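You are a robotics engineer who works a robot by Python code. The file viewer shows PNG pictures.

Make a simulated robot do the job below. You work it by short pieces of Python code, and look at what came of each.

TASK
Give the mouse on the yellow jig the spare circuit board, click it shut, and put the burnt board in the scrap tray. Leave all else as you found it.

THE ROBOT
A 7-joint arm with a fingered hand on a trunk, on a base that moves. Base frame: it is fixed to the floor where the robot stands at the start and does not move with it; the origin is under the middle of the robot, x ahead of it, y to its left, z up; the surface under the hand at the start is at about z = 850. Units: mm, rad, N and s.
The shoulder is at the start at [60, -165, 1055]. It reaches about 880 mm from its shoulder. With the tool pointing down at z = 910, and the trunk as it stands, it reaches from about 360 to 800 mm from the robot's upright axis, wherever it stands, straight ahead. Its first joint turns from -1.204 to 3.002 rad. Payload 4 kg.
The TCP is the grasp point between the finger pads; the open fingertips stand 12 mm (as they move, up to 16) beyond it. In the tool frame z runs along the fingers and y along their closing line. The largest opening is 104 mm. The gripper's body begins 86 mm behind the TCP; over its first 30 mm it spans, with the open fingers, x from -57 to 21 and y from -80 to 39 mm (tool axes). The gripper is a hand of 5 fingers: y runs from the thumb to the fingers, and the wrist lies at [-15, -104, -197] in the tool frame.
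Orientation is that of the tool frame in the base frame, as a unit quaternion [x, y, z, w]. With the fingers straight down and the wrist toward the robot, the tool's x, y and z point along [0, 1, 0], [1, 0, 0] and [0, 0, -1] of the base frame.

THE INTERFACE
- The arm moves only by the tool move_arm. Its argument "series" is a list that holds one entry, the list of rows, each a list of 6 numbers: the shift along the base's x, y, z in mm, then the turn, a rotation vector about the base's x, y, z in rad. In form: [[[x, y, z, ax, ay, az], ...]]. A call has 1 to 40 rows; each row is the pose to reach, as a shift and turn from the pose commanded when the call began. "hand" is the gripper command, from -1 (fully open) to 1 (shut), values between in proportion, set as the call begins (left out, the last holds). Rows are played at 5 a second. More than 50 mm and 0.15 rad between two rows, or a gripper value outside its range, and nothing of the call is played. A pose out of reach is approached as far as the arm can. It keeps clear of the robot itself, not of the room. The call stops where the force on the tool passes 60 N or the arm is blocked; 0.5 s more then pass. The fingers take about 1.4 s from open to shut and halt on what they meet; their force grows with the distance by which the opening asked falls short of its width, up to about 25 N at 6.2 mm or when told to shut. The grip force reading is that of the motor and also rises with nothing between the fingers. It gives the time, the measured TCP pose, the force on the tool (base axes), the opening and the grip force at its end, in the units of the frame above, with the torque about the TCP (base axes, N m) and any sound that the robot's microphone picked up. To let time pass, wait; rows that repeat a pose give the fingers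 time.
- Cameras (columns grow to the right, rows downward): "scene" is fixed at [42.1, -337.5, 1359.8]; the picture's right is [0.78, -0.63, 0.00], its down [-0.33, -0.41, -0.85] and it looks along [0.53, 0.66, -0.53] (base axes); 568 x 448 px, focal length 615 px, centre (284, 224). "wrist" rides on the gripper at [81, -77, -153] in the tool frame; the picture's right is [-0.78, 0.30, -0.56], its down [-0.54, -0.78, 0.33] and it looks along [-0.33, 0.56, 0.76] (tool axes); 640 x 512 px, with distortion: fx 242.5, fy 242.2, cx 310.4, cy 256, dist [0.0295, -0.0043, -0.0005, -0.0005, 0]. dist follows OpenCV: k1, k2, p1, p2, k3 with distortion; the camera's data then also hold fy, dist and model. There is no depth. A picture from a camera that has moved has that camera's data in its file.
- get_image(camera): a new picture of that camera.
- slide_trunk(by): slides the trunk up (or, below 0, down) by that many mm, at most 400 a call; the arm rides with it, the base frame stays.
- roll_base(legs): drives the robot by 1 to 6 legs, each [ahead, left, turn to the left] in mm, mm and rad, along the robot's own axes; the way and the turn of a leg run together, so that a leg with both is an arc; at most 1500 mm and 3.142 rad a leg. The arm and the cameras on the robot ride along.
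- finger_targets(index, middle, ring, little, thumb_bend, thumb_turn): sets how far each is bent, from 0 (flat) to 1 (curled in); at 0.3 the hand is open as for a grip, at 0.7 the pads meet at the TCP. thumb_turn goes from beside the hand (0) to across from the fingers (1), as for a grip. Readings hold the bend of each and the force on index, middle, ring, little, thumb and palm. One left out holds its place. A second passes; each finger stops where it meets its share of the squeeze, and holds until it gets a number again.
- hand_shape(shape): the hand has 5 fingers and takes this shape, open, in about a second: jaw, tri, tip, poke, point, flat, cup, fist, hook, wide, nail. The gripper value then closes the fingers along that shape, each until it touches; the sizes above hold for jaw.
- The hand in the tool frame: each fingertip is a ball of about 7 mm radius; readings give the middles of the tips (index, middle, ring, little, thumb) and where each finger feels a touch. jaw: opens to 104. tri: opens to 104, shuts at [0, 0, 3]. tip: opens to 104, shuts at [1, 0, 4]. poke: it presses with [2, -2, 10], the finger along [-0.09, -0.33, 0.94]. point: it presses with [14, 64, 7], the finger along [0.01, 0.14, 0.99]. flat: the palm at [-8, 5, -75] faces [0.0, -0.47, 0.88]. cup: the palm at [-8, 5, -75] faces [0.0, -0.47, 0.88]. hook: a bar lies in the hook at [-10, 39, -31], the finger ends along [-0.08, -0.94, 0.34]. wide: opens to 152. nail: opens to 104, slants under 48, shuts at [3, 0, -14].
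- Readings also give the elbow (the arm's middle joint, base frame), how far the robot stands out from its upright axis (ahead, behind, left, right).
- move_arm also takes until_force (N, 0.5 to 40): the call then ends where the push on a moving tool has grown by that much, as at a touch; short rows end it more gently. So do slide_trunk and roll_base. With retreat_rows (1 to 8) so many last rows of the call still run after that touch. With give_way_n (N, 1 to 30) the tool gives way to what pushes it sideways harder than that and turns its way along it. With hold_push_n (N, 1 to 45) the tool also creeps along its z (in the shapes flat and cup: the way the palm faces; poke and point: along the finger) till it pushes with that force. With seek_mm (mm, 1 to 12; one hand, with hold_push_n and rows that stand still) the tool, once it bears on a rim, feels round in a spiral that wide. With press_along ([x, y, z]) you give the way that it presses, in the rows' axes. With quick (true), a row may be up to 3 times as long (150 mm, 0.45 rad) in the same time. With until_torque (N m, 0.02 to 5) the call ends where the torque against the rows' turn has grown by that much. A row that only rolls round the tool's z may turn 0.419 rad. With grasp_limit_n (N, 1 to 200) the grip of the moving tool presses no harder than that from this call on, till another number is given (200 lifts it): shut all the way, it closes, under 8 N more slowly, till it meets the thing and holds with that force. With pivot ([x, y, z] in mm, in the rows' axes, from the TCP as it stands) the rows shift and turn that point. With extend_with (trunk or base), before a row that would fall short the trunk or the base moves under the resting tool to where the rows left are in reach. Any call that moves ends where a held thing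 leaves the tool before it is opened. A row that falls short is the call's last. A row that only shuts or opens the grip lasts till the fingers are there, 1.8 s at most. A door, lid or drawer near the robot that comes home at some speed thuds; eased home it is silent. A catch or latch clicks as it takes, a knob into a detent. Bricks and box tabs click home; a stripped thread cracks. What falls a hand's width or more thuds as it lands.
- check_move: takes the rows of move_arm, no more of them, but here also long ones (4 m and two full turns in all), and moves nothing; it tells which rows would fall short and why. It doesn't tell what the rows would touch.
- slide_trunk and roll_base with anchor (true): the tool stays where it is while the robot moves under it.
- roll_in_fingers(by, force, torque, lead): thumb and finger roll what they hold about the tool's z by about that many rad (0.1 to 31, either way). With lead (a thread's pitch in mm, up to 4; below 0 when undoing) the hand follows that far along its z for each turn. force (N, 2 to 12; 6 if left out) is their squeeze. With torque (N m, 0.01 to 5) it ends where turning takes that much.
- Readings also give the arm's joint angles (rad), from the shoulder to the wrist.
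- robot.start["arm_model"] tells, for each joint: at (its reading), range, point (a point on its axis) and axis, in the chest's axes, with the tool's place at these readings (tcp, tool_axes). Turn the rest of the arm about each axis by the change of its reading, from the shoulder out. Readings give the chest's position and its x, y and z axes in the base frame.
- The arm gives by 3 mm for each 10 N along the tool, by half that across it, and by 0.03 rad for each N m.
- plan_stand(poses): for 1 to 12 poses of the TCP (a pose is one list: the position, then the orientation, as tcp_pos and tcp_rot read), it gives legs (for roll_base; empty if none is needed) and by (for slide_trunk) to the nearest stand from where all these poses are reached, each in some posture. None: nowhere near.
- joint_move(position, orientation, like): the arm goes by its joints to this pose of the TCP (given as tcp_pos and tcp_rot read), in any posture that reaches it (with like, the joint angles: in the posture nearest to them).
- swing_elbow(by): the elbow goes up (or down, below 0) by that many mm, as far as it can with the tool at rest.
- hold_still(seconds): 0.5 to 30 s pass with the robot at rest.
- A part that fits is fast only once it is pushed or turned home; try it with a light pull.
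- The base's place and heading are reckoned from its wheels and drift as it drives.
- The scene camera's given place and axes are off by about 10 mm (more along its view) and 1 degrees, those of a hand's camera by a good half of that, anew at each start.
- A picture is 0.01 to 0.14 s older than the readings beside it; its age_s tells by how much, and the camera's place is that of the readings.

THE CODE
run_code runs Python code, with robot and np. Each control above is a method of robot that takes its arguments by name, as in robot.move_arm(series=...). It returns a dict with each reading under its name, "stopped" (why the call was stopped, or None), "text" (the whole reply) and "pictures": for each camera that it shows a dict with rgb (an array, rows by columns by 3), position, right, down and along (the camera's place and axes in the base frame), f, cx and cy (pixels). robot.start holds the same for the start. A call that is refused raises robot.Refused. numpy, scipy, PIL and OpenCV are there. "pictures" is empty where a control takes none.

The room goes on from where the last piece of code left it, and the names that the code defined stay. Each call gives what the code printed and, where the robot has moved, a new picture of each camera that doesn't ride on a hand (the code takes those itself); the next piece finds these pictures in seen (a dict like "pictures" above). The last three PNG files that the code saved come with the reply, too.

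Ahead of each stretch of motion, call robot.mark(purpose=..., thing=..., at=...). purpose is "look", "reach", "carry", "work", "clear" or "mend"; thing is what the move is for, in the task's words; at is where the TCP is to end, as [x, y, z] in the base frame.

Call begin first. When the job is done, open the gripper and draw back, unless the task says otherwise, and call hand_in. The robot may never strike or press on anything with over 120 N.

Request:
begin()

```text
The code runs in /workdir/runs/start0.
clock: 0.0
tcp_pos: [521.0, -19.0, 1092.0]
tcp_rot: [0.707, 0.707, 0.0, -0.001]
force: [1.0, -0.5, 0.1]
moment: [-0.04, -0.01, -0.02]
grip_width: 103.7
grip_force: 0.1
shape: jaw
bend: [0.3, 0.3, 0.3, 0.3, 0.3, 0.97]
finger forces: [0.0, 0.0, 0.0, 0.1, 0.0, 0.1]
fingertips: [[7.0, 57.7, 3.2], [-10.7, 59.1, 4.2], [-28.6, 58.9, -0.3], [-43.4, 56.7, -19.2], [-0.4, -58.4, 1.3]]
joint angles: [1.803, 0.48, -1.115, 1.784, -1.892, 1.881, -1.972]
elbow: [360.1, -307.1, 1136.1]
trunk travel left (down, up): [-550.0, 360.0]
robot x, y, heading: [-2.3, 4.4, 0.003]
stands out: [598.0, 240.0, 240.0, 381.0]
chest position: [2.0, -1.9, 1055.2]
chest axes: [[1.0, 0.0, -0.0028], [0.0, 1.0, 0.0018], [0.0028, -0.0018, 1.0]]
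at 0 s; pictures: scene
```

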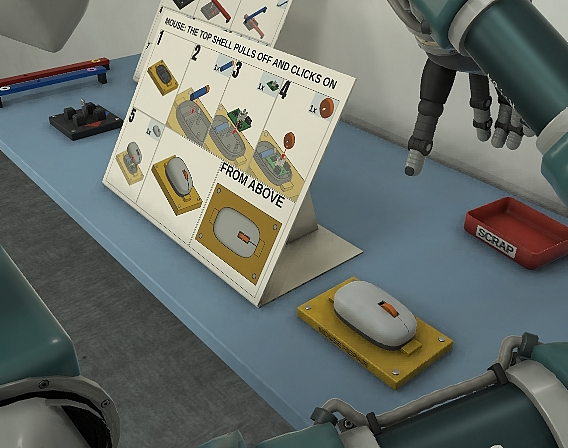

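```python
import numpy as np, cv2
from PIL import Image
print(robot.start.keys())
s=robot.get_image(camera="scene"); w=robot.get_image(camera="wrist")
print(s['text']); print(w['text'])
S=s['pictures']['scene']; W=w['pictures']['wrist']
for P in (S,W):
    print({k:v for k,v in P.items() if k!='rgb'})
def save(rgb,name,box=None,k=1):
    im=Image.fromarray(rgb)
    if box: im=im.crop(box)
    im=im.resize((int(im.width*k),int(im.height*k)),Image.LANCZOS)
    im.save(name)
save(S['rgb'],'s_sheet.png',(90,0,370,310),4)
save(W['rgb'],'w0.png',None,2)
save(S['rgb'],'s_mouse.png',(280,260,470,400),6)
print(robot.start['arm_model'])
```

```text
dict_keys(['stopped', 'text', 'clock', 'tcp_pos', 'tcp_rot', 'force', 'moment', 'grip_width', 'grip_force', 'shape', 'bend', 'finger forces', 'fingertips', 'joint angles', 'elbow', 'trunk travel left (down, up)', 'robot x, y, heading', 'stands out', 'chest position', 'chest axes', 'pictures', 'arm_model'])
taken
taken
{'position': array([  42.1, -337.5, 1359.8]), 'right': array([ 0.7797, -0.6261,  0.    ]), 'down': array([-0.3331, -0.4149, -0.8467]), 'along': array([ 0.5301,  0.6602, -0.5321]), 'f': 615.4, 'cx': 284.0, 'cy': 224.0, 'age_s': 0.073}
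{'position': array([ 445.1,   63.4, 1244. ]), 'right': array([ 0.2966, -0.7763,  0.5563]), 'down': array([-0.7774, -0.5346, -0.3315]), 'along': array([ 0.5547, -0.3342, -0.762 ]), 'f': 242.5, 'cx': 310.4, 'cy': 256.0, 'fy': 242.2, 'dist': array([ 0.0295, -0.0043, -0.0005, -0.0005,  0.    ]), 'model': 'radial', 'age_s': 0.045}
{'at': [1.8024, 0.47909, -1.11509, 1.7839, -1.89246, 1.88216, -1.97309], 'range': [[-1.15192, 2.96706], [-0.40143, 2.56563], [-2.56563, 2.56563], [0.03491, 2.51327], [-2.86234, 2.86234], [-2.00713, 2.00713], [-3.00197, 3.00197]], 'point': [[57.1, -93.1, 0.2], [57.1, -163.1, 0.4], [145.1, -210.1, 21.5], [356.6, -303.8, 81.1], [386.1, -219.6, 135.2], [410.3, -28.7, 236.9], [443.6, -28.8, 193.1]], 'axis': [[0.0, -1.0, 0.0018], [0.2322, -0.0018, -0.9727], [0.8631, -0.4607, 0.2068], [-0.4058, -0.389, 0.827], [0.1111, 0.8772, 0.4671], [-0.7324, 0.39, -0.5581], [0.6054, -0.0021, -0.7959]], 'slides': [False, False, False, False, False, False, False], 'tcp': [515.6, -14.2, 40.1], 'tool_axes': [[0.0, 1.0, -0.0026], [1.0, 0.0, 0.0045], [0.0045, -0.0026, -1.0]]}
at 0 s; pictures: s_sheet.png, w0.png, s_mouse.png
```

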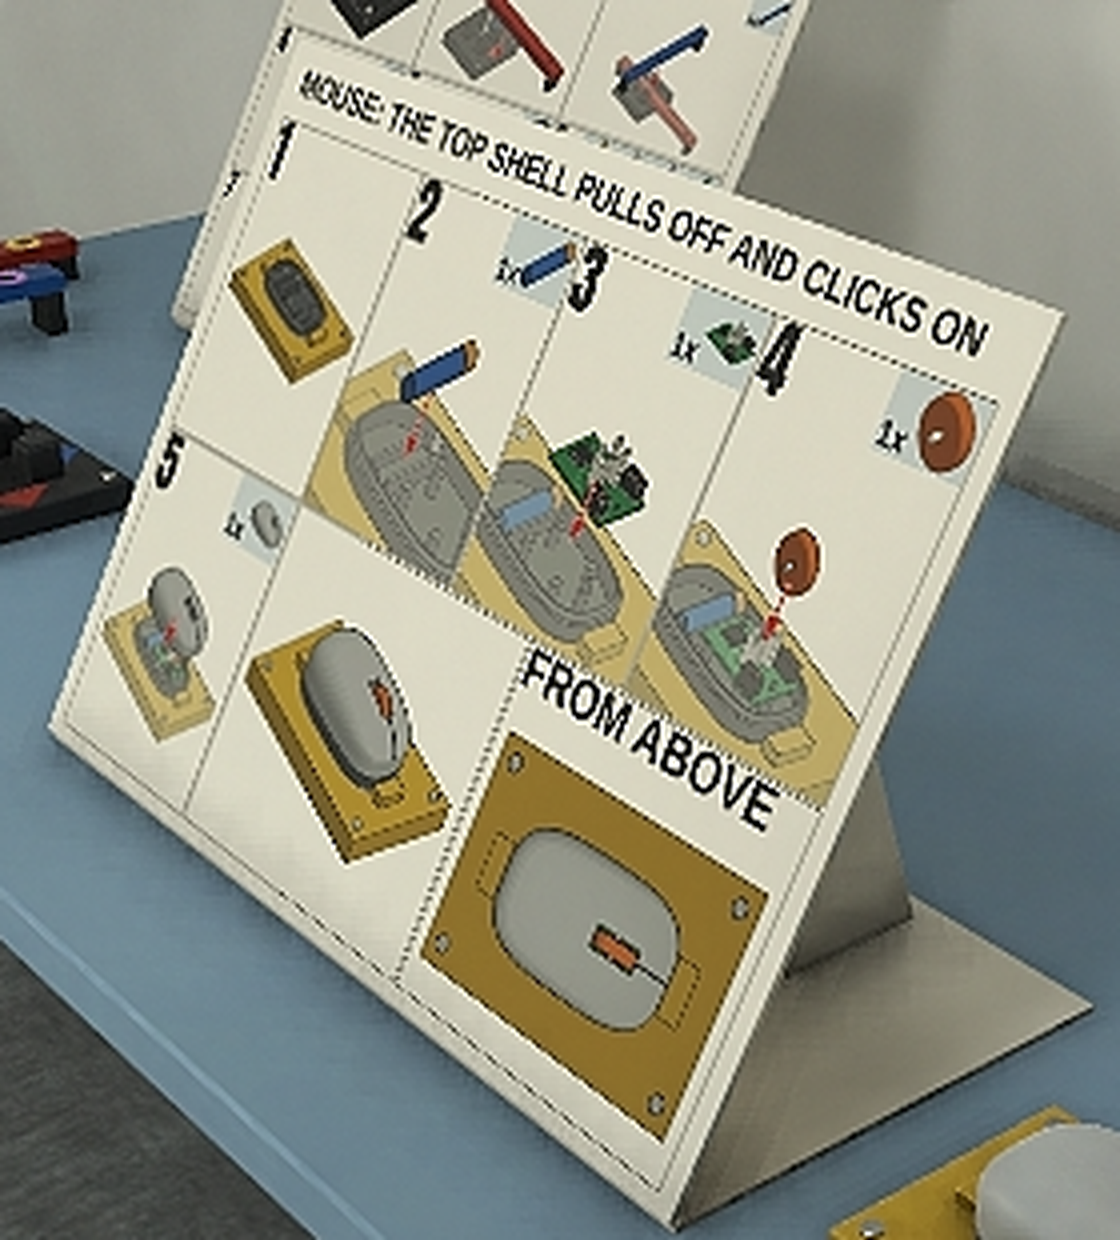

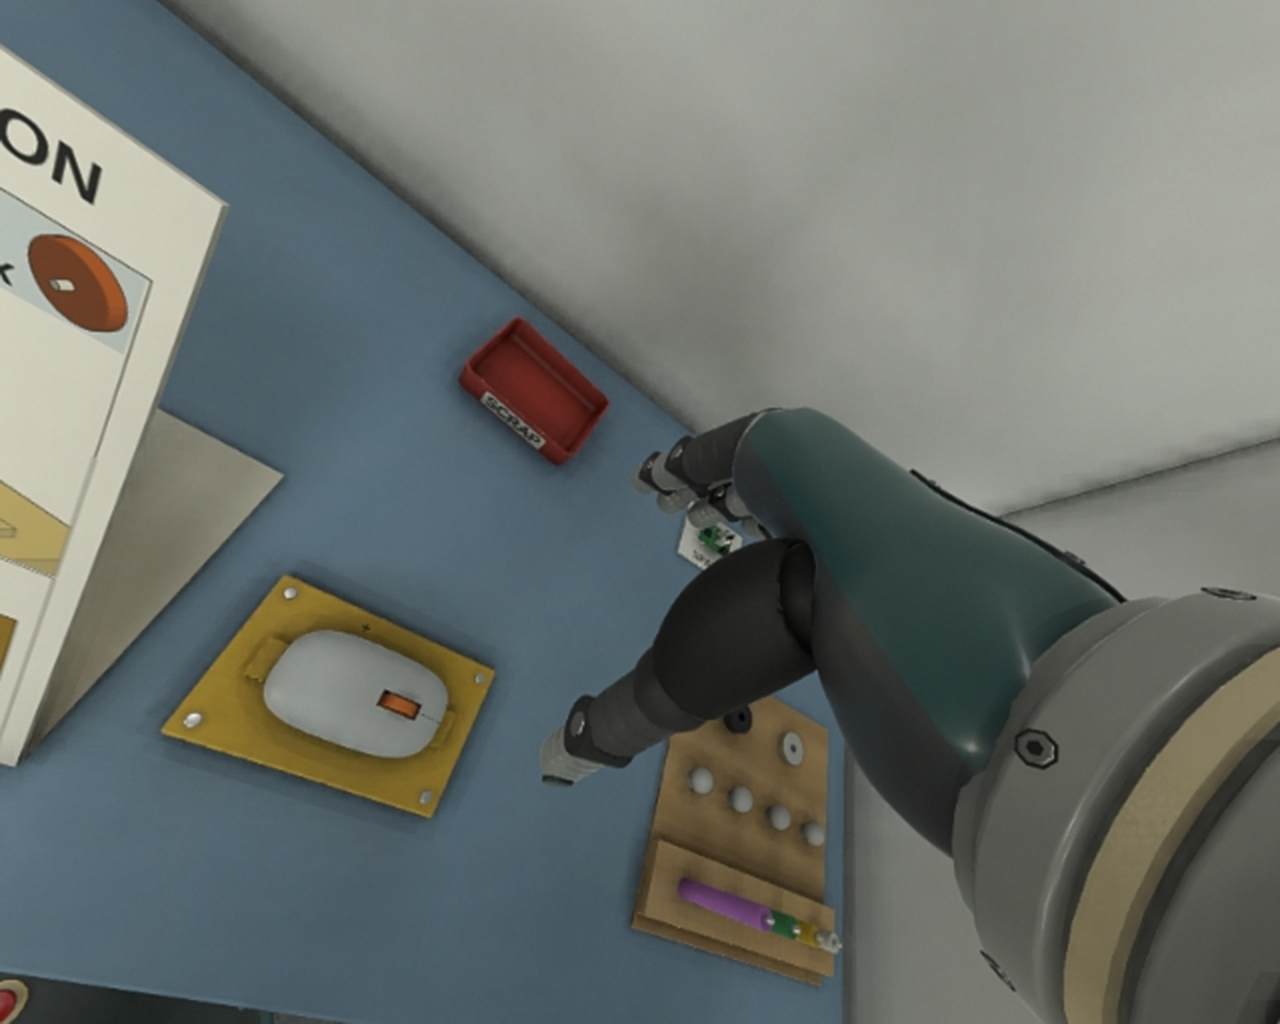

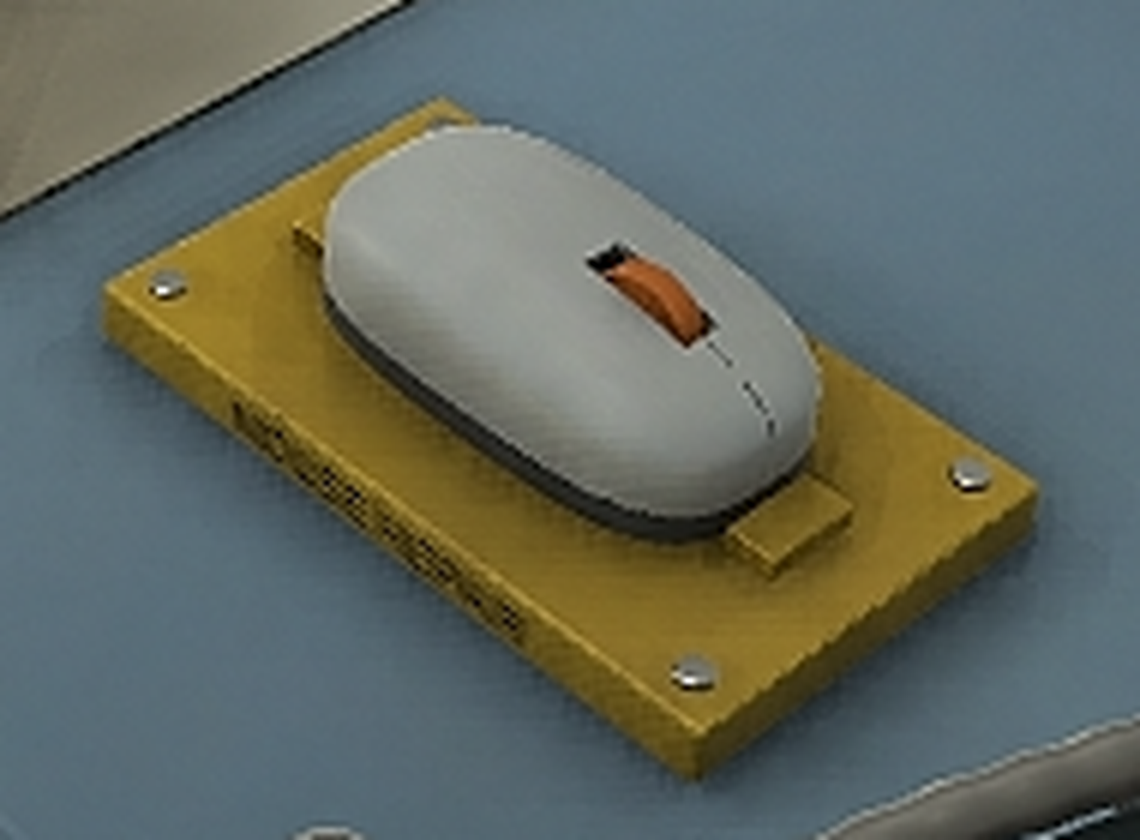

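```python
from scipy.spatial.transform import Rotation as Rot
def ray(P,u,v):
    if 'dist' in P and P.get('dist') is not None:
        K=np.array([[P['f'],0,P['cx']],[0,P.get('fy',P['f']),P['cy']],[0,0,1]],float)
        x,y=cv2.undistortPoints(np.array([[[u,v]]],float),K,np.array(P['dist'],float))[0,0]
    else:
        x,y=(u-P['cx'])/P['f'],(v-P['cy'])/P['f']
    d=x*np.array(P['right'])+y*np.array(P['down'])+np.array(P['along'])
    return np.array(P['position'],float),d/np.linalg.norm(d)
def onz(P,u,v,z):
    o,d=ray(P,u,v); return o+d*(z-o[2])/d[2]
def proj(P,X):
    X=np.atleast_2d(np.array(X,float))-P['position']
    c=np.stack([X@P['right'],X@P['down'],X@P['along']],1)
    x=c[:,0]/c[:,2]; y=c[:,1]/c[:,2]
    if 'dist' in P and P.get('dist') is not None:
        k1,k2,p1,p2,k3=P['dist']; r2=x*x+y*y; f=1+k1*r2+k2*r2*r2+k3*r2**3
        x,y=x*f+2*p1*x*y+p2*(r2+2*x*x), y*f+p1*(r2+2*y*y)+2*p2*x*y
    return np.stack([P['f']*x+P['cx'],P.get('fy',P['f'])*y+P['cy']],1)
def tri(obs):
    A=np.zeros((3,3));b=np.zeros(3);rs=[]
    for P,u,v in obs:
        o,d=ray(P,u,v);M=np.eye(3)-np.outer(d,d);A+=M;b+=M@o;rs.append((o,M))
    X=np.linalg.solve(A,b)
    return X,[round(float(np.linalg.norm(M@(X-o))),1) for o,M in rs]
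np.set_printoptions(precision=2,suppress=True)
# bolts in scene crop
sb=[(168,283),(693,672),(969,473)]
wb=[(193,719),(426,797),(480,678)]
for a,b in zip(sb,wb):
    su,sv=280+a[0]/6-0.5,260+a[1]/6-.5
    wu,wv=b[0]/2-.5,b[1]/2-.5
    print(tri([(S,su,sv),(W,wu,wv)]), onz(S,su,sv,865),onz(W,wu,wv,865))
print('wheel',tri([(S,280+660/6,260+290/6),(W,398/2,705/2)]))
for n,(u,v) in dict(spare=(717,541),card=(678,552),tr1=(520,320),tr2=(608,403),tr3=(562,464),tr4=(459,378),wood1=(632,926),wood2=(820,982),wood3=(770,695),wood4=(828,730),stand=(284,476),stand2=(15,765),edge=(0,975),edge2=(500,1020),wall=(130,0),wall2=(690,430)).items():
    print(n,onz(W,u/2,v/2,850),onz(W,u/2,v/2,875))
print('sheet top',tri([(S,355,79),(W,228/2,207/2)]))
save(W['rgb'],'w_sp.png',(320,230,400,300),12)
save(W['rgb'],'w_m.png',(70,275,260,415),6)
save(S['rgb'],'s_sh2.png',(160,70,330,210),7)
```

```text
(array([434.91,  97.63, 871.43]), [5.0, 5.0]) [436.76 107.29 865.  ] [438.37  94.57 865.  ]
(array([438.58, -40.82, 870.  ]), [3.1, 3.1]) [439.87 -36.04 865.  ] [440.79 -44.48 865.  ]
(array([516.83, -38.9 , 871.86]), [2.5, 2.5]) [520.91 -33.63 865.  ] [520.14 -42.59 865.  ]
wheel (array([476.92,   8.15, 906.27]), [2.1, 2.1])
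spare [ 777.72 -241.68  850.  ] [ 756.62 -222.33  875.  ]
card [ 731.16 -192.37  850.  ] [ 713.01 -176.15  875.  ]
tr1 [867.24  82.72 850.  ] [840.46  81.49 875.  ]
tr2 [849.94 -45.28 850.  ] [824.25 -38.39 875.  ]
tr3 [739.76 -29.23 850.  ] [721.07 -23.35 875.  ]
tr4 [753.77  95.71 850.  ] [734.19  93.66 875.  ]
wood1 [ 410.01 -243.76  850.  ] [ 412.24 -224.27  875.  ]
wood2 [ 416.19 -468.83  850.  ] [ 418.03 -435.06  875.  ]
wood3 [ 639.48 -361.48  850.  ] [ 627.14 -334.52  875.  ]
wood4 [ 640.01 -463.16  850.  ] [ 627.65 -429.75  875.  ]
stand [588.94 146.67 850.  ] [579.81 141.39 875.  ]
stand2 [397.39 144.69 850.  ] [400.41 139.53 875.  ]
edge [327.86  91.82 850.  ] [335.3   90.02 875.  ]
edge2 [ 345.69 -157.5   850.  ] [ 352.   -143.48  875.  ]
wall [875.26 454.79 850.  ] [847.97 429.95 875.  ]
wall2 [ 903.01 -159.45  850.  ] [ 873.95 -145.31  875.  ]
sheet top (array([ 531.84,  135.82, 1129.52]), [5.4, 5.4])
at 0 s; pictures: w_sp.png, w_m.png, s_sh2.png
```

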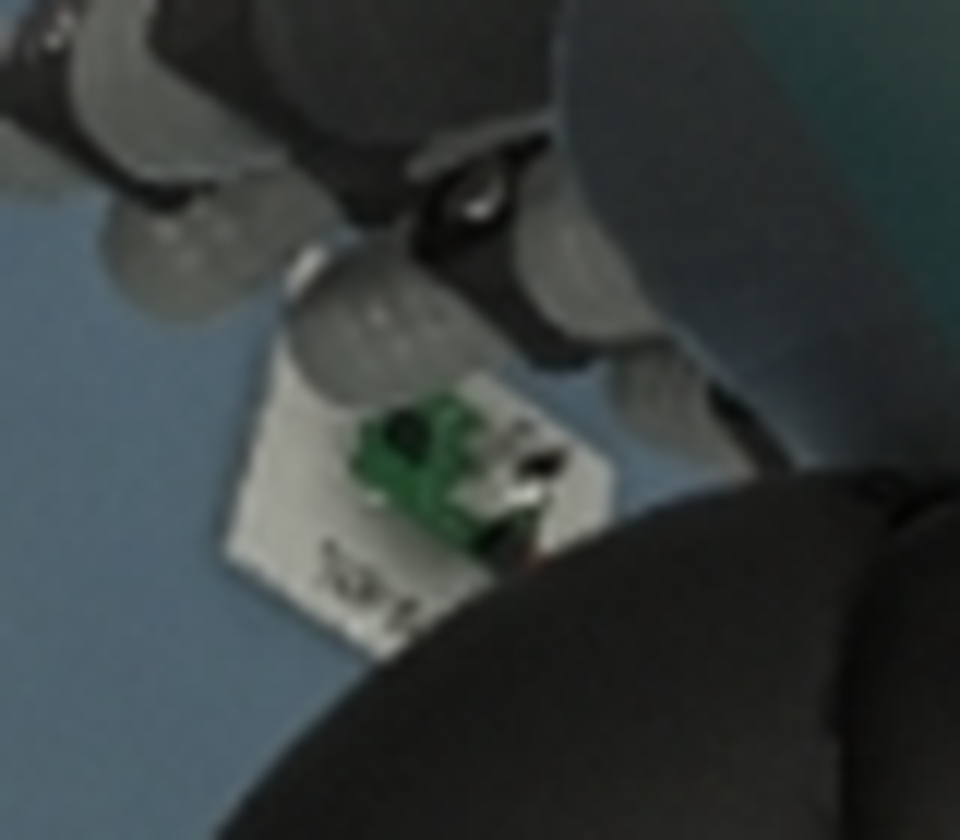

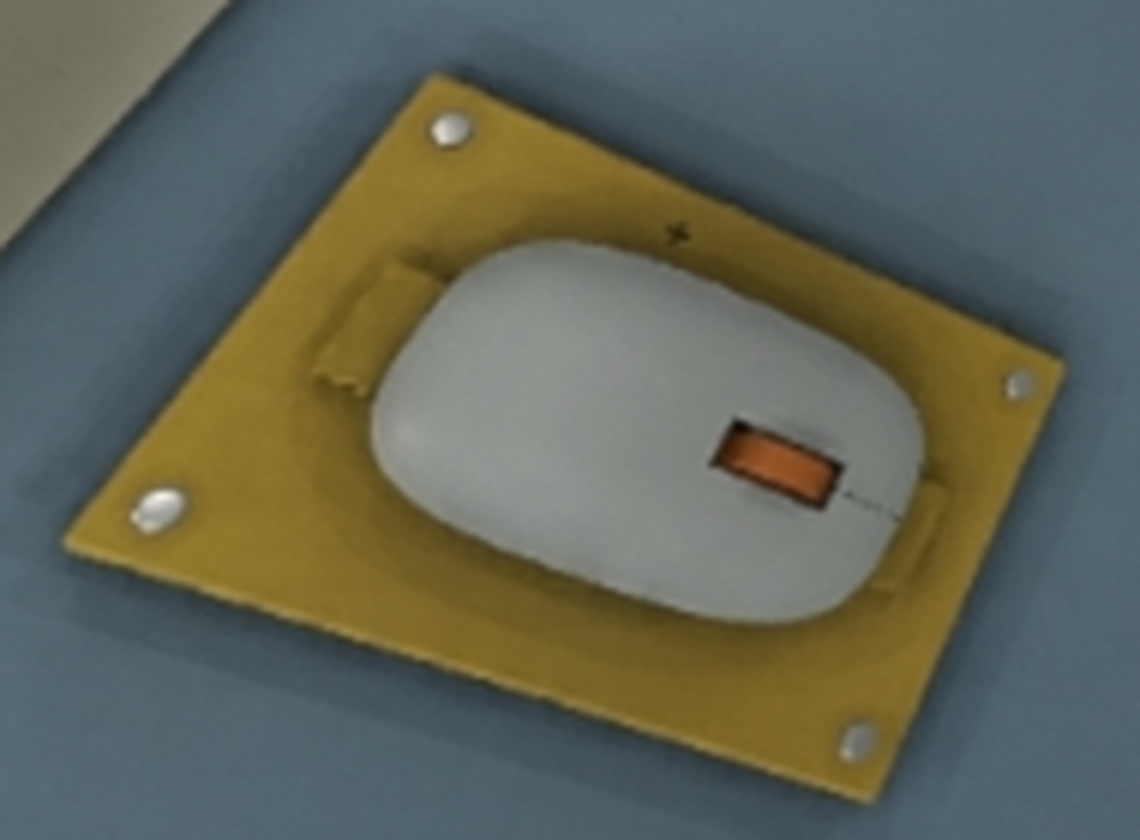

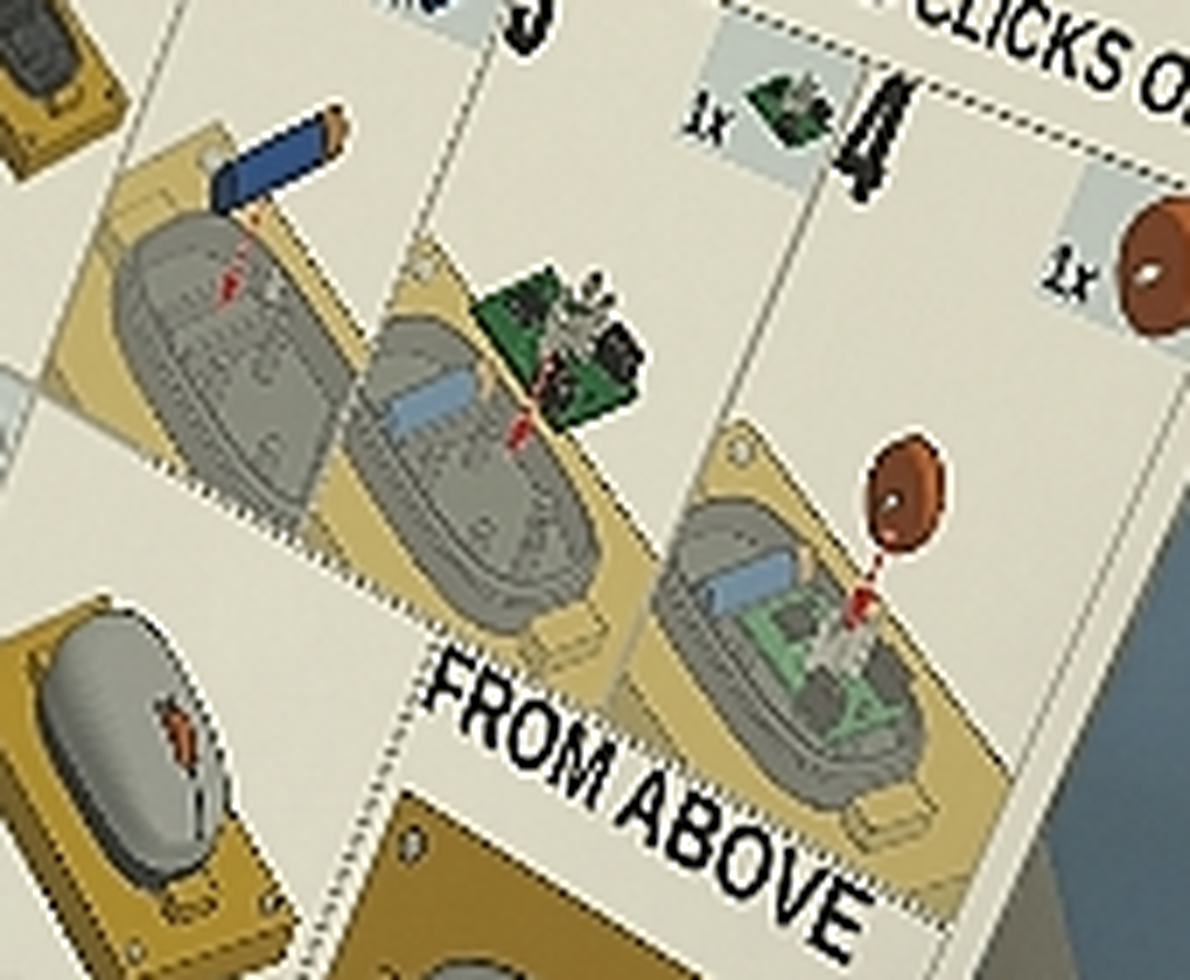

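```python
st=robot.start
def TR(r):
    return np.array(r['tcp_pos'],float),Rot.from_quat(r['tcp_rot']).as_matrix()
print(st['tcp_pos'],st['tcp_rot'],st['fingertips'])
p,R=TR(st)
tips=np.array(st['fingertips'])@R.T+p
def overlay(P,pts,name,box=None,k=4,rad=None,lines=None):
    im=Image.fromarray(P['rgb'])
    if box is None: box=(0,0,im.width,im.height)
    im=im.crop(box); im=np.array(im.resize((int(im.width*k),int(im.height*k)),Image.BICUBIC))
    f=lambda q:(int(round((q[0]+.5-box[0])*k)),int(round((q[1]+.5-box[1])*k)))
    if pts is not None and len(pts):
        uv=proj(P,pts)
        for q,X in zip(uv,np.atleast_2d(pts)):
            cv2.circle(im,f(q),2,(255,0,255),-1)
            if rad: cv2.circle(im,f(q),int(rad*P['f']/((X-P['position'])@P['along'])*k),(255,255,0),1)
    for L in (lines or []):
        uv=proj(P,L)
        for a,b in zip(uv[:-1],uv[1:]): cv2.line(im,f(a),f(b),(0,255,255),1,cv2.LINE_AA)
    Image.fromarray(im).save(name)
overlay(W,tips,'a.png',(250,190,420,410),5,7)
overlay(S,tips,'b.png',(380,60,568,200),6,7)
print(proj(W,tips),proj(S,tips))
print(R.T@(W['position']-p), R.T@W['right'],R.T@W['down'],R.T@W['along'])
```

```text
[521.0, -19.0, 1092.0] [0.707, 0.707, 0.0, -0.001] [[7.0, 57.7, 3.2], [-10.7, 59.1, 4.2], [-28.6, 58.9, -0.3], [-43.4, 56.7, -19.2], [-0.4, -58.4, 1.3]]
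[[323.52 242.55]
 [337.73 252.38]
 [354.86 261.19]
 [381.04 265.2 ]
 [285.36 384.95]] [[489.19 143.42]
 [504.39 149.62]
 [520.48 151.59]
 [536.59 139.67]
 [421.49 176.71]]
[  82.61  -76.11 -151.78] [-0.78  0.3  -0.56] [-0.54 -0.78  0.33] [-0.34  0.56  0.76]
at 0 s; pictures: a.png, b.png
```

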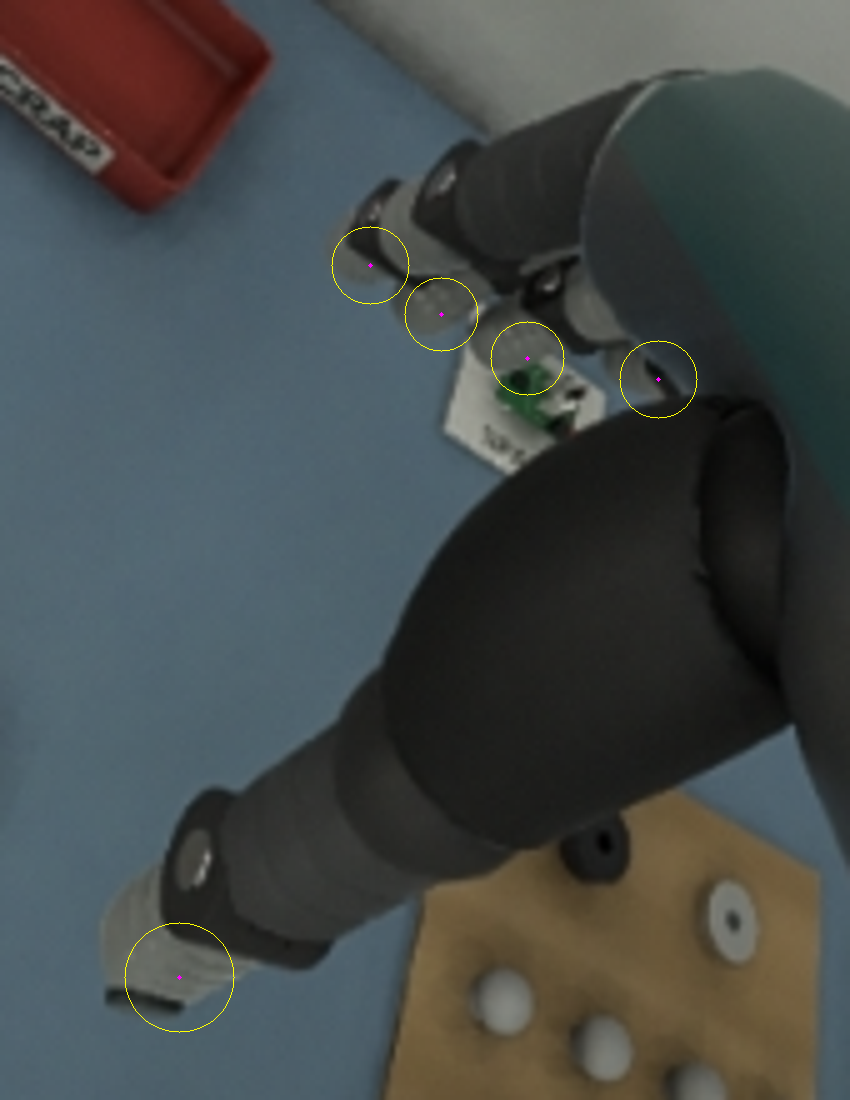

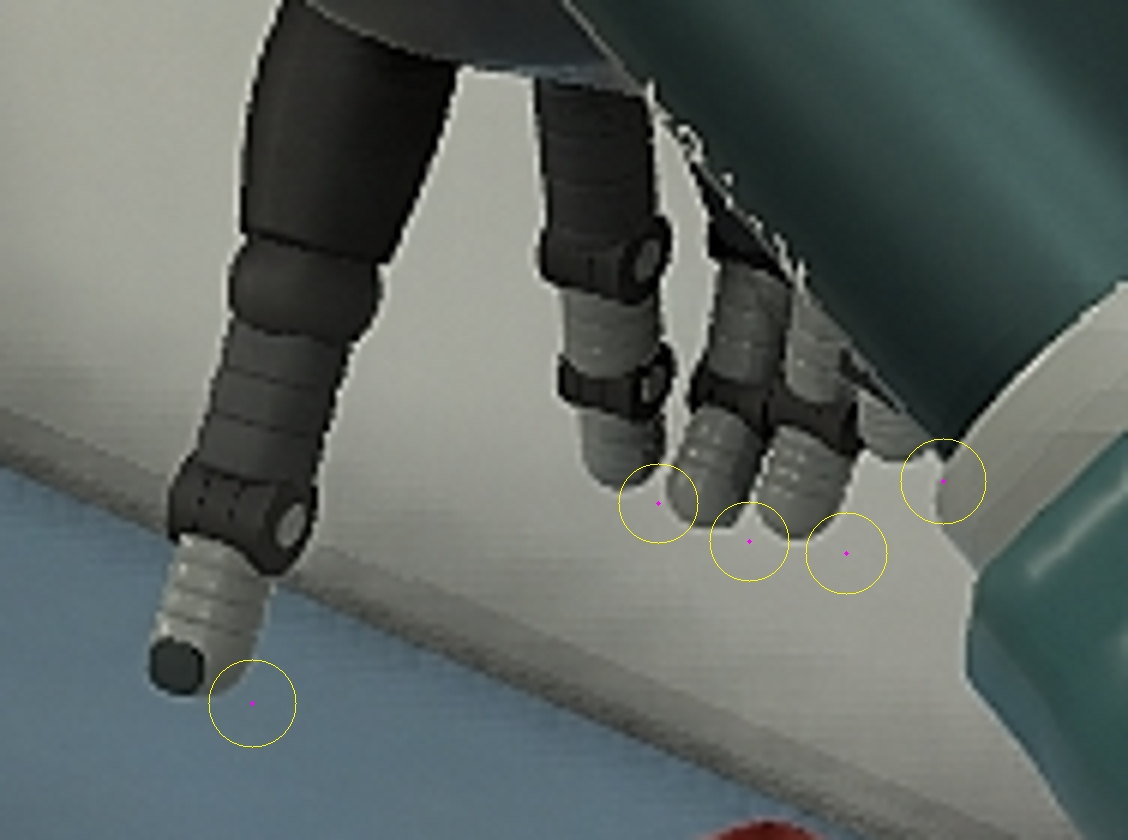

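```python
last=dict(st)
LOG=[]; IM={}
IM['w0']=dict(W,tcp=np.array(st['tcp_pos']),rot=np.array(st['tcp_rot']),tips=np.array(st['fingertips']))
IM['s0']=dict(S,tcp=np.array(st['tcp_pos']),rot=np.array(st['tcp_rot']),tips=np.array(st['fingertips']))
def show(r,keys=('clock','tcp_pos','tcp_rot','force','moment','grip_width','grip_force','finger forces','fingertips')):
    global last
    if 'tcp_pos' in r: last=r; LOG.append({k:v for k,v in r.items() if k!='pictures'})
    print('stopped:',r.get('stopped'),'|',' '.join(f"{k}={r[k]}" for k in keys if k in r))
    known=set(st.keys())
    for k in r:
        if k not in known: print('  +',k,r[k])
    return r
def snap(name,cam='wrist'):
    P=robot.get_image(camera=cam)['pictures'][cam]
    IM[name]=dict(P,tcp=np.array(last['tcp_pos']),rot=np.array(last['tcp_rot']),tips=np.array(last['fingertips']))
    return IM[name]
R0=np.array([[0,1,0],[1,0,0],[0,0,-1.]]).T
def Rz(a): return Rot.from_rotvec([0,0,a]).as_matrix()
def line(d,rv=(0,0,0),step=35,astep=0.1,ease=True):
    d=np.array(d,float); rv=np.array(rv,float)
    n=max(1,int(np.ceil(max(np.linalg.norm(d)/step,np.linalg.norm(rv)/astep)*(1.3 if ease else 1))))
    t=np.arange(1,n+1)/n
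    if ease and n>2: t=0.45*t+0.55*(3*t*t-2*t**3)
    return [list(map(float,np.r_[d*s,rv*s])) for s in t]
for tgt in ([478,26,885],[620,-10,870],[770,-235,870],[780,20,890]):
    print(robot.check_move(series=[[list(map(float,np.array(tgt)-p))+[0,0,0]]])['text'])
robot.mark(purpose="reach",thing="the mouse's top shell",at=[480,24,885])
show(robot.hand_shape(shape='tri'))
snap('w0t')
show(robot.move_arm(series=[line([-30,30,-80])]))
print(last['text'])
save(snap('w1')['rgb'],'w1.png',None,2)
```

```text
every row is in reach
fingertips at the last pose, as now bent (base frame): [[535.0, 34.0, 883.0], [536.0, 17.0, 882.0], [536.0, 0.0, 886.0], [534.0, -15.0, 905.0], [418.0, 28.0, 884.0]]
every row is in reach
fingertips at the last pose, as now bent (base frame): [[677.0, -2.0, 868.0], [678.0, -19.0, 867.0], [678.0, -36.0, 871.0], [676.0, -51.0, 890.0], [560.0, -8.0, 869.0]]
every row is in reach
fingertips at the last pose, as now bent (base frame): [[827.0, -227.0, 868.0], [828.0, -244.0, 867.0], [828.0, -261.0, 871.0], [826.0, -276.0, 890.0], [710.0, -233.0, 869.0]]
every row is in reach
fingertips at the last pose, as now bent (base frame): [[837.0, 28.0, 888.0], [838.0, 11.0, 887.0], [838.0, -6.0, 891.0], [836.0, -21.0, 910.0], [720.0, 22.0, 889.0]]
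stopped: None | clock=0.9 tcp_pos=[521.0, -19.2, 1092.3] tcp_rot=[0.707, 0.707, 0.0, -0.001] force=[0.3, -0.6, 0.5] moment=[-0.01, 0.01, 0.0] grip_width=102.1 grip_force=0.0 finger forces=[0.0, 0.0, 0.1, 0.0, 0.0, 0.1] fingertips=[[9.2, 57.4, 3.5], [-8.7, 59.3, 3.7], [-24.5, -8.1, -51.3], [-36.8, -8.5, -54.9], [-0.4, -58.4, 1.3]]
stopped: None | clock=2.8 tcp_pos=[490.5, 12.9, 1013.4] tcp_rot=[0.707, 0.707, 0.0, -0.001] force=[-0.6, -0.1, -0.2] moment=[0.01, 0.01, 0.02] grip_width=102.1 grip_force=0.0 finger forces=[0.0, 0.0, 0.0, 0.1, 0.1, 0.0] fingertips=[[9.2, 57.4, 3.5], [-8.7, 59.3, 3.7], [-25.3, -7.6, -55.1], [-36.0, -8.5, -61.0], [0.1, -60.0, 2.3]]
  + joints allow a turn about the tool's z of [5.411, -1.047]
clock: 2.8
tcp_pos: [490.5, 12.9, 1013.4]
tcp_rot: [0.707, 0.707, 0.0, -0.001]
force: [-0.6, -0.1, -0.2]
moment: [0.01, 0.01, 0.02]
grip_width: 102.1
grip_force: 0.0
shape: tri
bend: [0.31, 0.3, 0.95, 0.96, 0.3, 0.97]
finger forces: [0.0, 0.0, 0.0, 0.1, 0.1, 0.0]
fingertips: [[9.2, 57.4, 3.5], [-8.7, 59.3, 3.7], [-25.3, -7.6, -55.1], [-36.0, -8.5, -61.0], [0.1, -60.0, 2.3]]
joint angles: [1.777, 0.492, -1.3, 1.984, -1.909, 1.766, -1.737]
elbow: [362.4, -312.0, 1126.1]
joints allow a turn about the tool's z of: [5.411, -1.047]
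trunk travel left (down, up): [-550.0, 360.0]
robot x, y, heading: [-2.3, 4.4, 0.003]
stands out: [567.0, 240.0, 240.0, 379.0]
chest position: [3.6, -0.4, 1056.5]
chest axes: [[1.0, 0.0, -0.0026], [0.0, 1.0, 0.0017], [0.0026, -0.0017, 1.0]]
at 3 s; pictures: scene, w1.png
```

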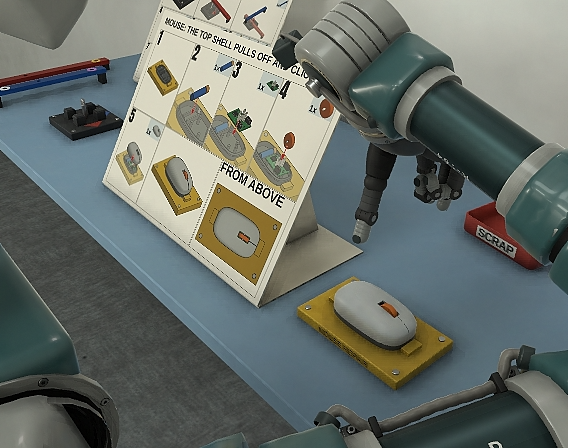

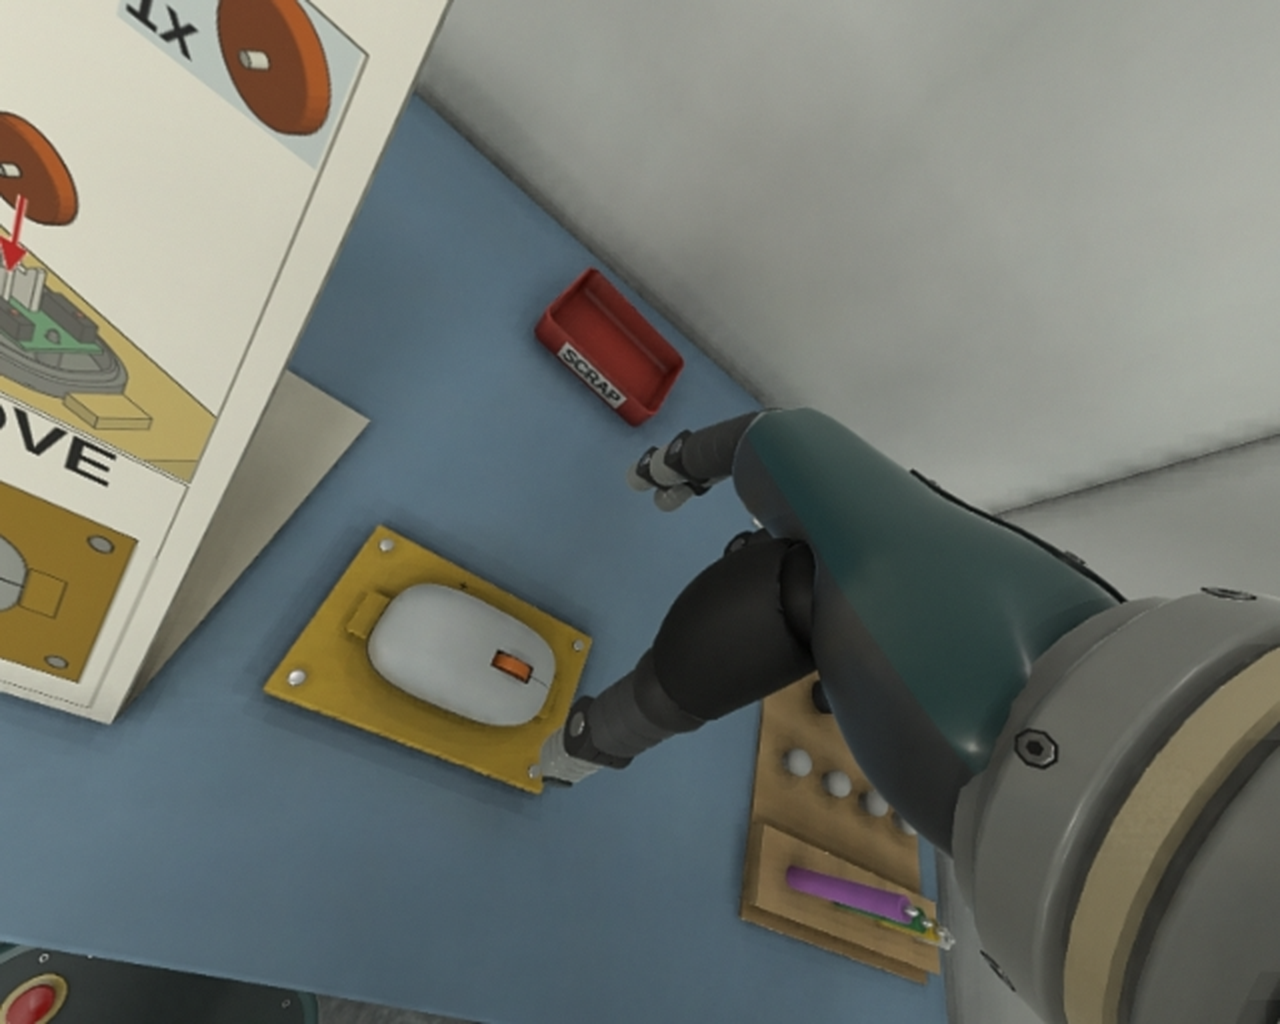

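```python
IM['s1']=dict(seen['scene'],tcp=np.array(last['tcp_pos']),rot=np.array(last['tcp_rot']),tips=np.array(last['fingertips']))
show(robot.move_arm(series=[line([-10,11,-78])]))
snap('w2'); snap('s2','scene')
save(IM['w2']['rgb'],'w2.png',None,2)
save(IM['w0t']['rgb'],'w_sp.png',(320,230,400,300),12)
save(IM['w1']['rgb'],'w_sh.png',(0,40,130,260),6)
for n in ('w0','w0t','w1','w2'):
    P=IM[n]; R=Rot.from_quat(P['rot']).as_matrix(); print(n,P['position'],P['tcp'],R.T@(P['position']-P['tcp']),np.round(P['along'],4).tolist(),np.round(P['right'],4).tolist())
```

```text
stopped: None | clock=3.8 tcp_pos=[478.9, 25.4, 933.9] tcp_rot=[0.707, 0.707, 0.0, -0.001] force=[0.2, 0.6, 0.1] moment=[-0.02, 0.01, 0.0] grip_width=102.1 grip_force=0.1 finger forces=[0.0, 0.0, 0.0, 0.1, 0.1, 0.1] fingertips=[[9.2, 57.4, 3.5], [-8.7, 59.3, 3.7], [-25.3, -7.6, -55.1], [-36.0, -8.5, -61.0], [0.1, -60.0, 2.3]]
  + joints allow a turn about the tool's z of [5.236, -1.047]
w0 [ 445.1   63.4 1244. ] [ 521.  -19. 1092.] [  82.61  -76.11 -151.78] [0.5547, -0.3342, -0.762] [0.2966, -0.7763, 0.5563]
w0t [ 445.2   63.1 1244.3] [ 521.   -19.2 1092.3] [  82.51  -76.01 -151.78] [0.554, -0.3336, -0.7628] [0.2969, -0.7769, 0.5552]
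w1 [ 415.    92.4 1165.2] [ 490.5   12.9 1013.4] [  79.71  -75.71 -151.58] [0.5544, -0.3325, -0.763] [0.2971, -0.7773, 0.5546]
w2 [ 402.9  105.9 1085.9] [478.9  25.4 933.9] [  80.71  -76.21 -151.78] [0.5545, -0.3326, -0.7628] [0.2977, -0.7767, 0.5551]
at 4 s; pictures: scene, w2.png, w_sp.png, w_sh.png
```

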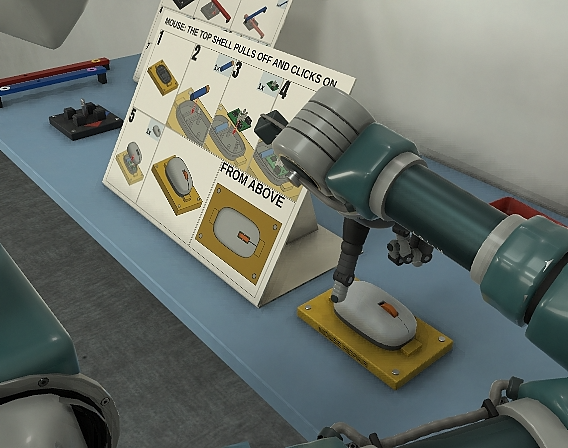

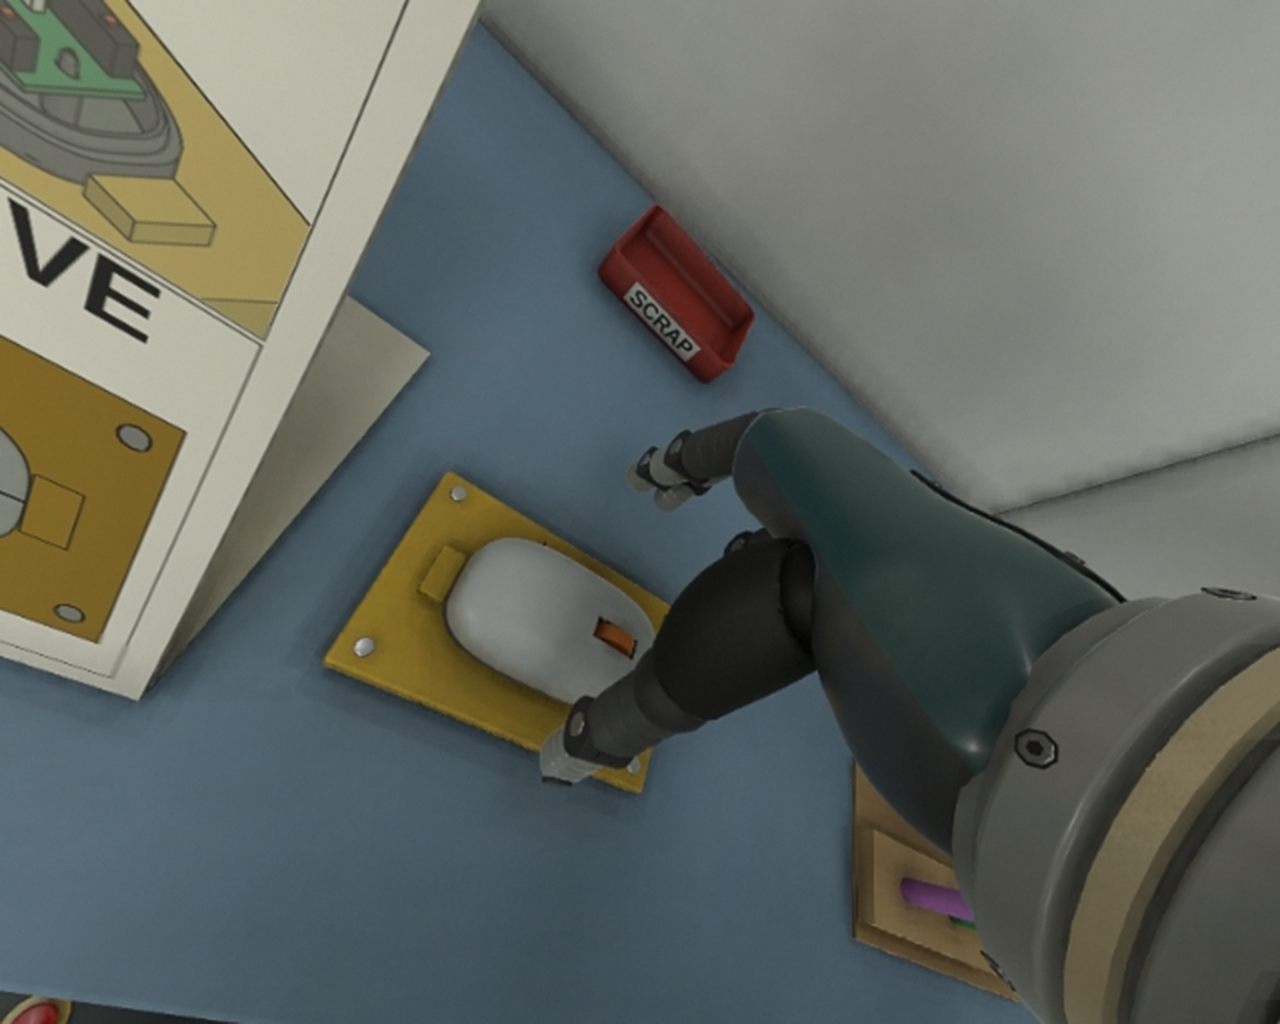

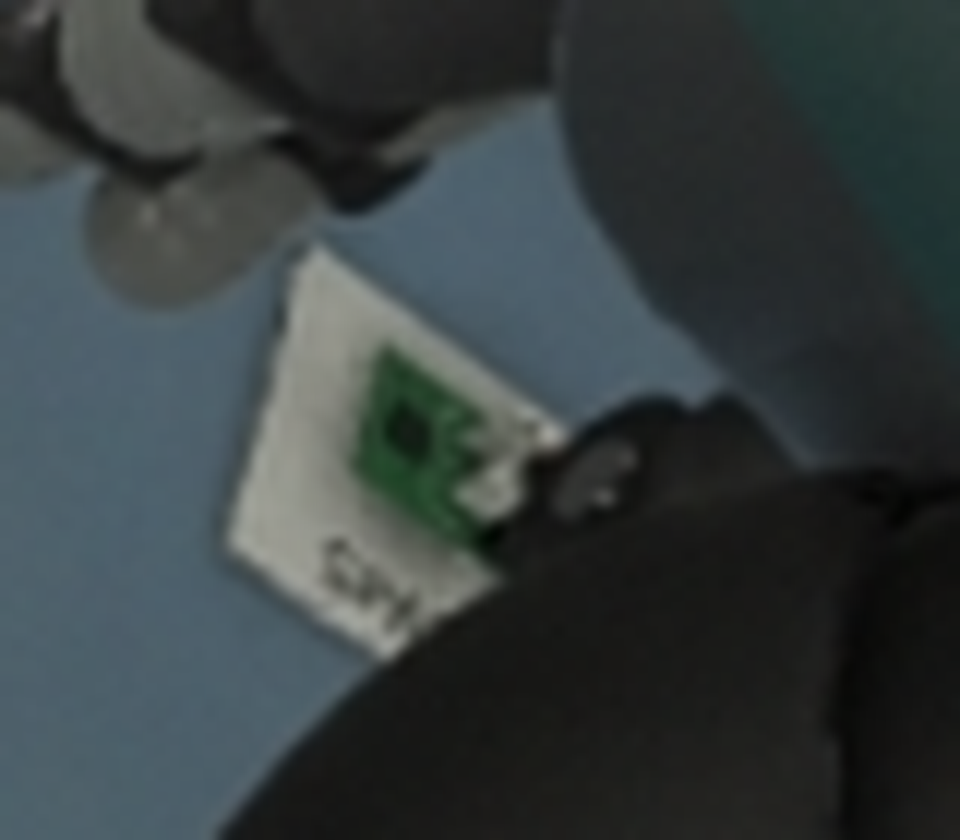

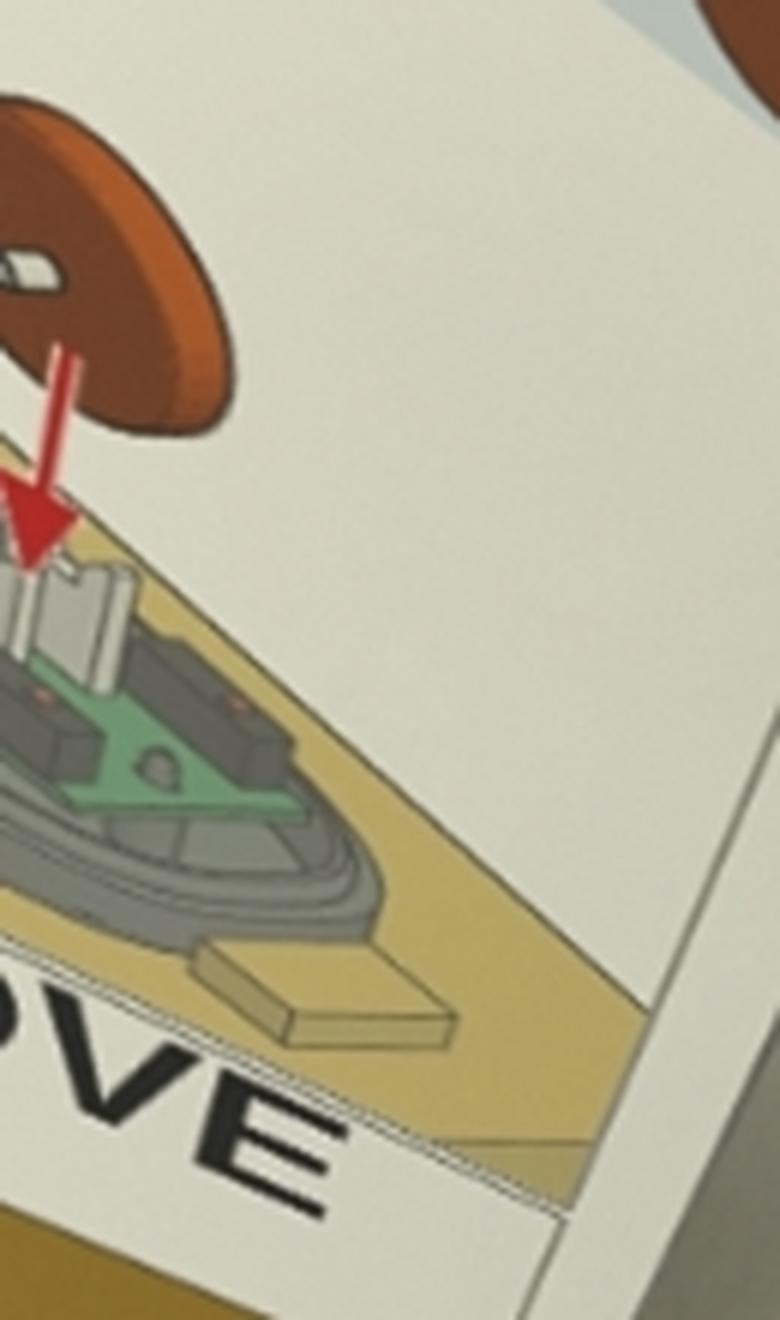

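```python
def sheet(items,name,k=10,half=12,cols=6):
    # items: (imgname,u,v,label); tiles with pixel grid ticks
    tiles=[]
    for n,u,v,lab in items:
        rgb=IM[n]['rgb']
        M=np.array([[1/k,0,u-half],[0,1/k,v-half]])
        t=cv2.warpAffine(rgb,M,(2*half*k+1,2*half*k+1),flags=cv2.INTER_CUBIC|cv2.WARP_INVERSE_MAP)
        t=np.clip((t/255.)**0.75*255,0,255).astype(np.uint8)
        c=half*k
        cv2.drawMarker(t,(c,c),(255,0,255),cv2.MARKER_CROSS,12,1)
        cv2.putText(t,f"{n} {lab} {u:.1f},{v:.1f}",(3,14),cv2.FONT_HERSHEY_SIMPLEX,.45,(255,255,0),1)
        tiles.append(t)
    while len(tiles)%cols: tiles.append(np.zeros_like(tiles[0]))
    Image.fromarray(np.vstack([np.hstack(tiles[i:i+cols]) for i in range(0,len(tiles),cols)])).save(name)
def bolt(n,u,v,r=7):
    rgb=IM[n]['rgb'].astype(float)
    for _ in range(3):
        u0,v0=int(round(u)),int(round(v))
        t=rgb[v0-r:v0+r+1,u0-r:u0+r+1]
        ratio=t[...,2]/(t[...,0]+5)
        w=np.clip((ratio-0.42)/0.4,0,1)
        yy,xx=np.mgrid[-r:r+1,-r:r+1]; w*= (np.hypot(xx+u0-u,yy+v0-v)<r-0.5)
        u,v=u0+(w*xx).sum()/w.sum(),v0+(w*yy).sum()/w.sum()
    return u,v
OBS={}
ap={'w0':dict(bNL=(193,719),bNR=(426,797),bFR=(480,678),bFL=(290,593)),
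    'w1':dict(bNL=(296,677),bFR=(579,645),bFL=(386,545)),
    'w2':dict(bNL=(364,646),bFL=(458,493))}
for n,d in ap.items():
    for f,(u,v) in d.items(): OBS[(n,f)]=bolt(n,u/2-.25,v/2-.25,6 if f!='bNL' else 8)
for f,(a,b) in dict(bNL=(168,283),bNR=(693,672),bFR=(969,473)).items(): OBS[('s0',f)]=bolt('s0',280+a/6-.5,260+b/6-.5,6)
ap={'w0':dict(cNL=(162,731),cNR=(431,817),cFR=(495,671),cFL=(285,574),st=(284,476),plus=(366,628),wood=(632,926)),
    'w1':dict(cNL=(264,689),cFR=(592,638),cFL=(380,525),st=(370,421),plus=(464,586),wood=(740,916)),
    'w2':dict(cNL=(323,662),cNR=(641,793),cFL=(447,471),st=(430,353),wood=(852,937))}
for n,d in ap.items():
    for f,(u,v) in d.items(): OBS[(n,f)]=(u/2-.25,v/2-.25)
for f,(a,b) in dict(cNL=(104,290),cNR=(699,738),cFR=(1040,487),cFL=(443,97)).items(): OBS[('s0',f)]=(280+a/6-.5,260+b/6-.5)
OBS[('s0','st')]=(363,251.5)
sheet([(n,u,v,f) for (n,f),(u,v) in OBS.items()],'a.png',k=9,half=11,cols=6)
```

```text
at 4 s; pictures: a.png
```

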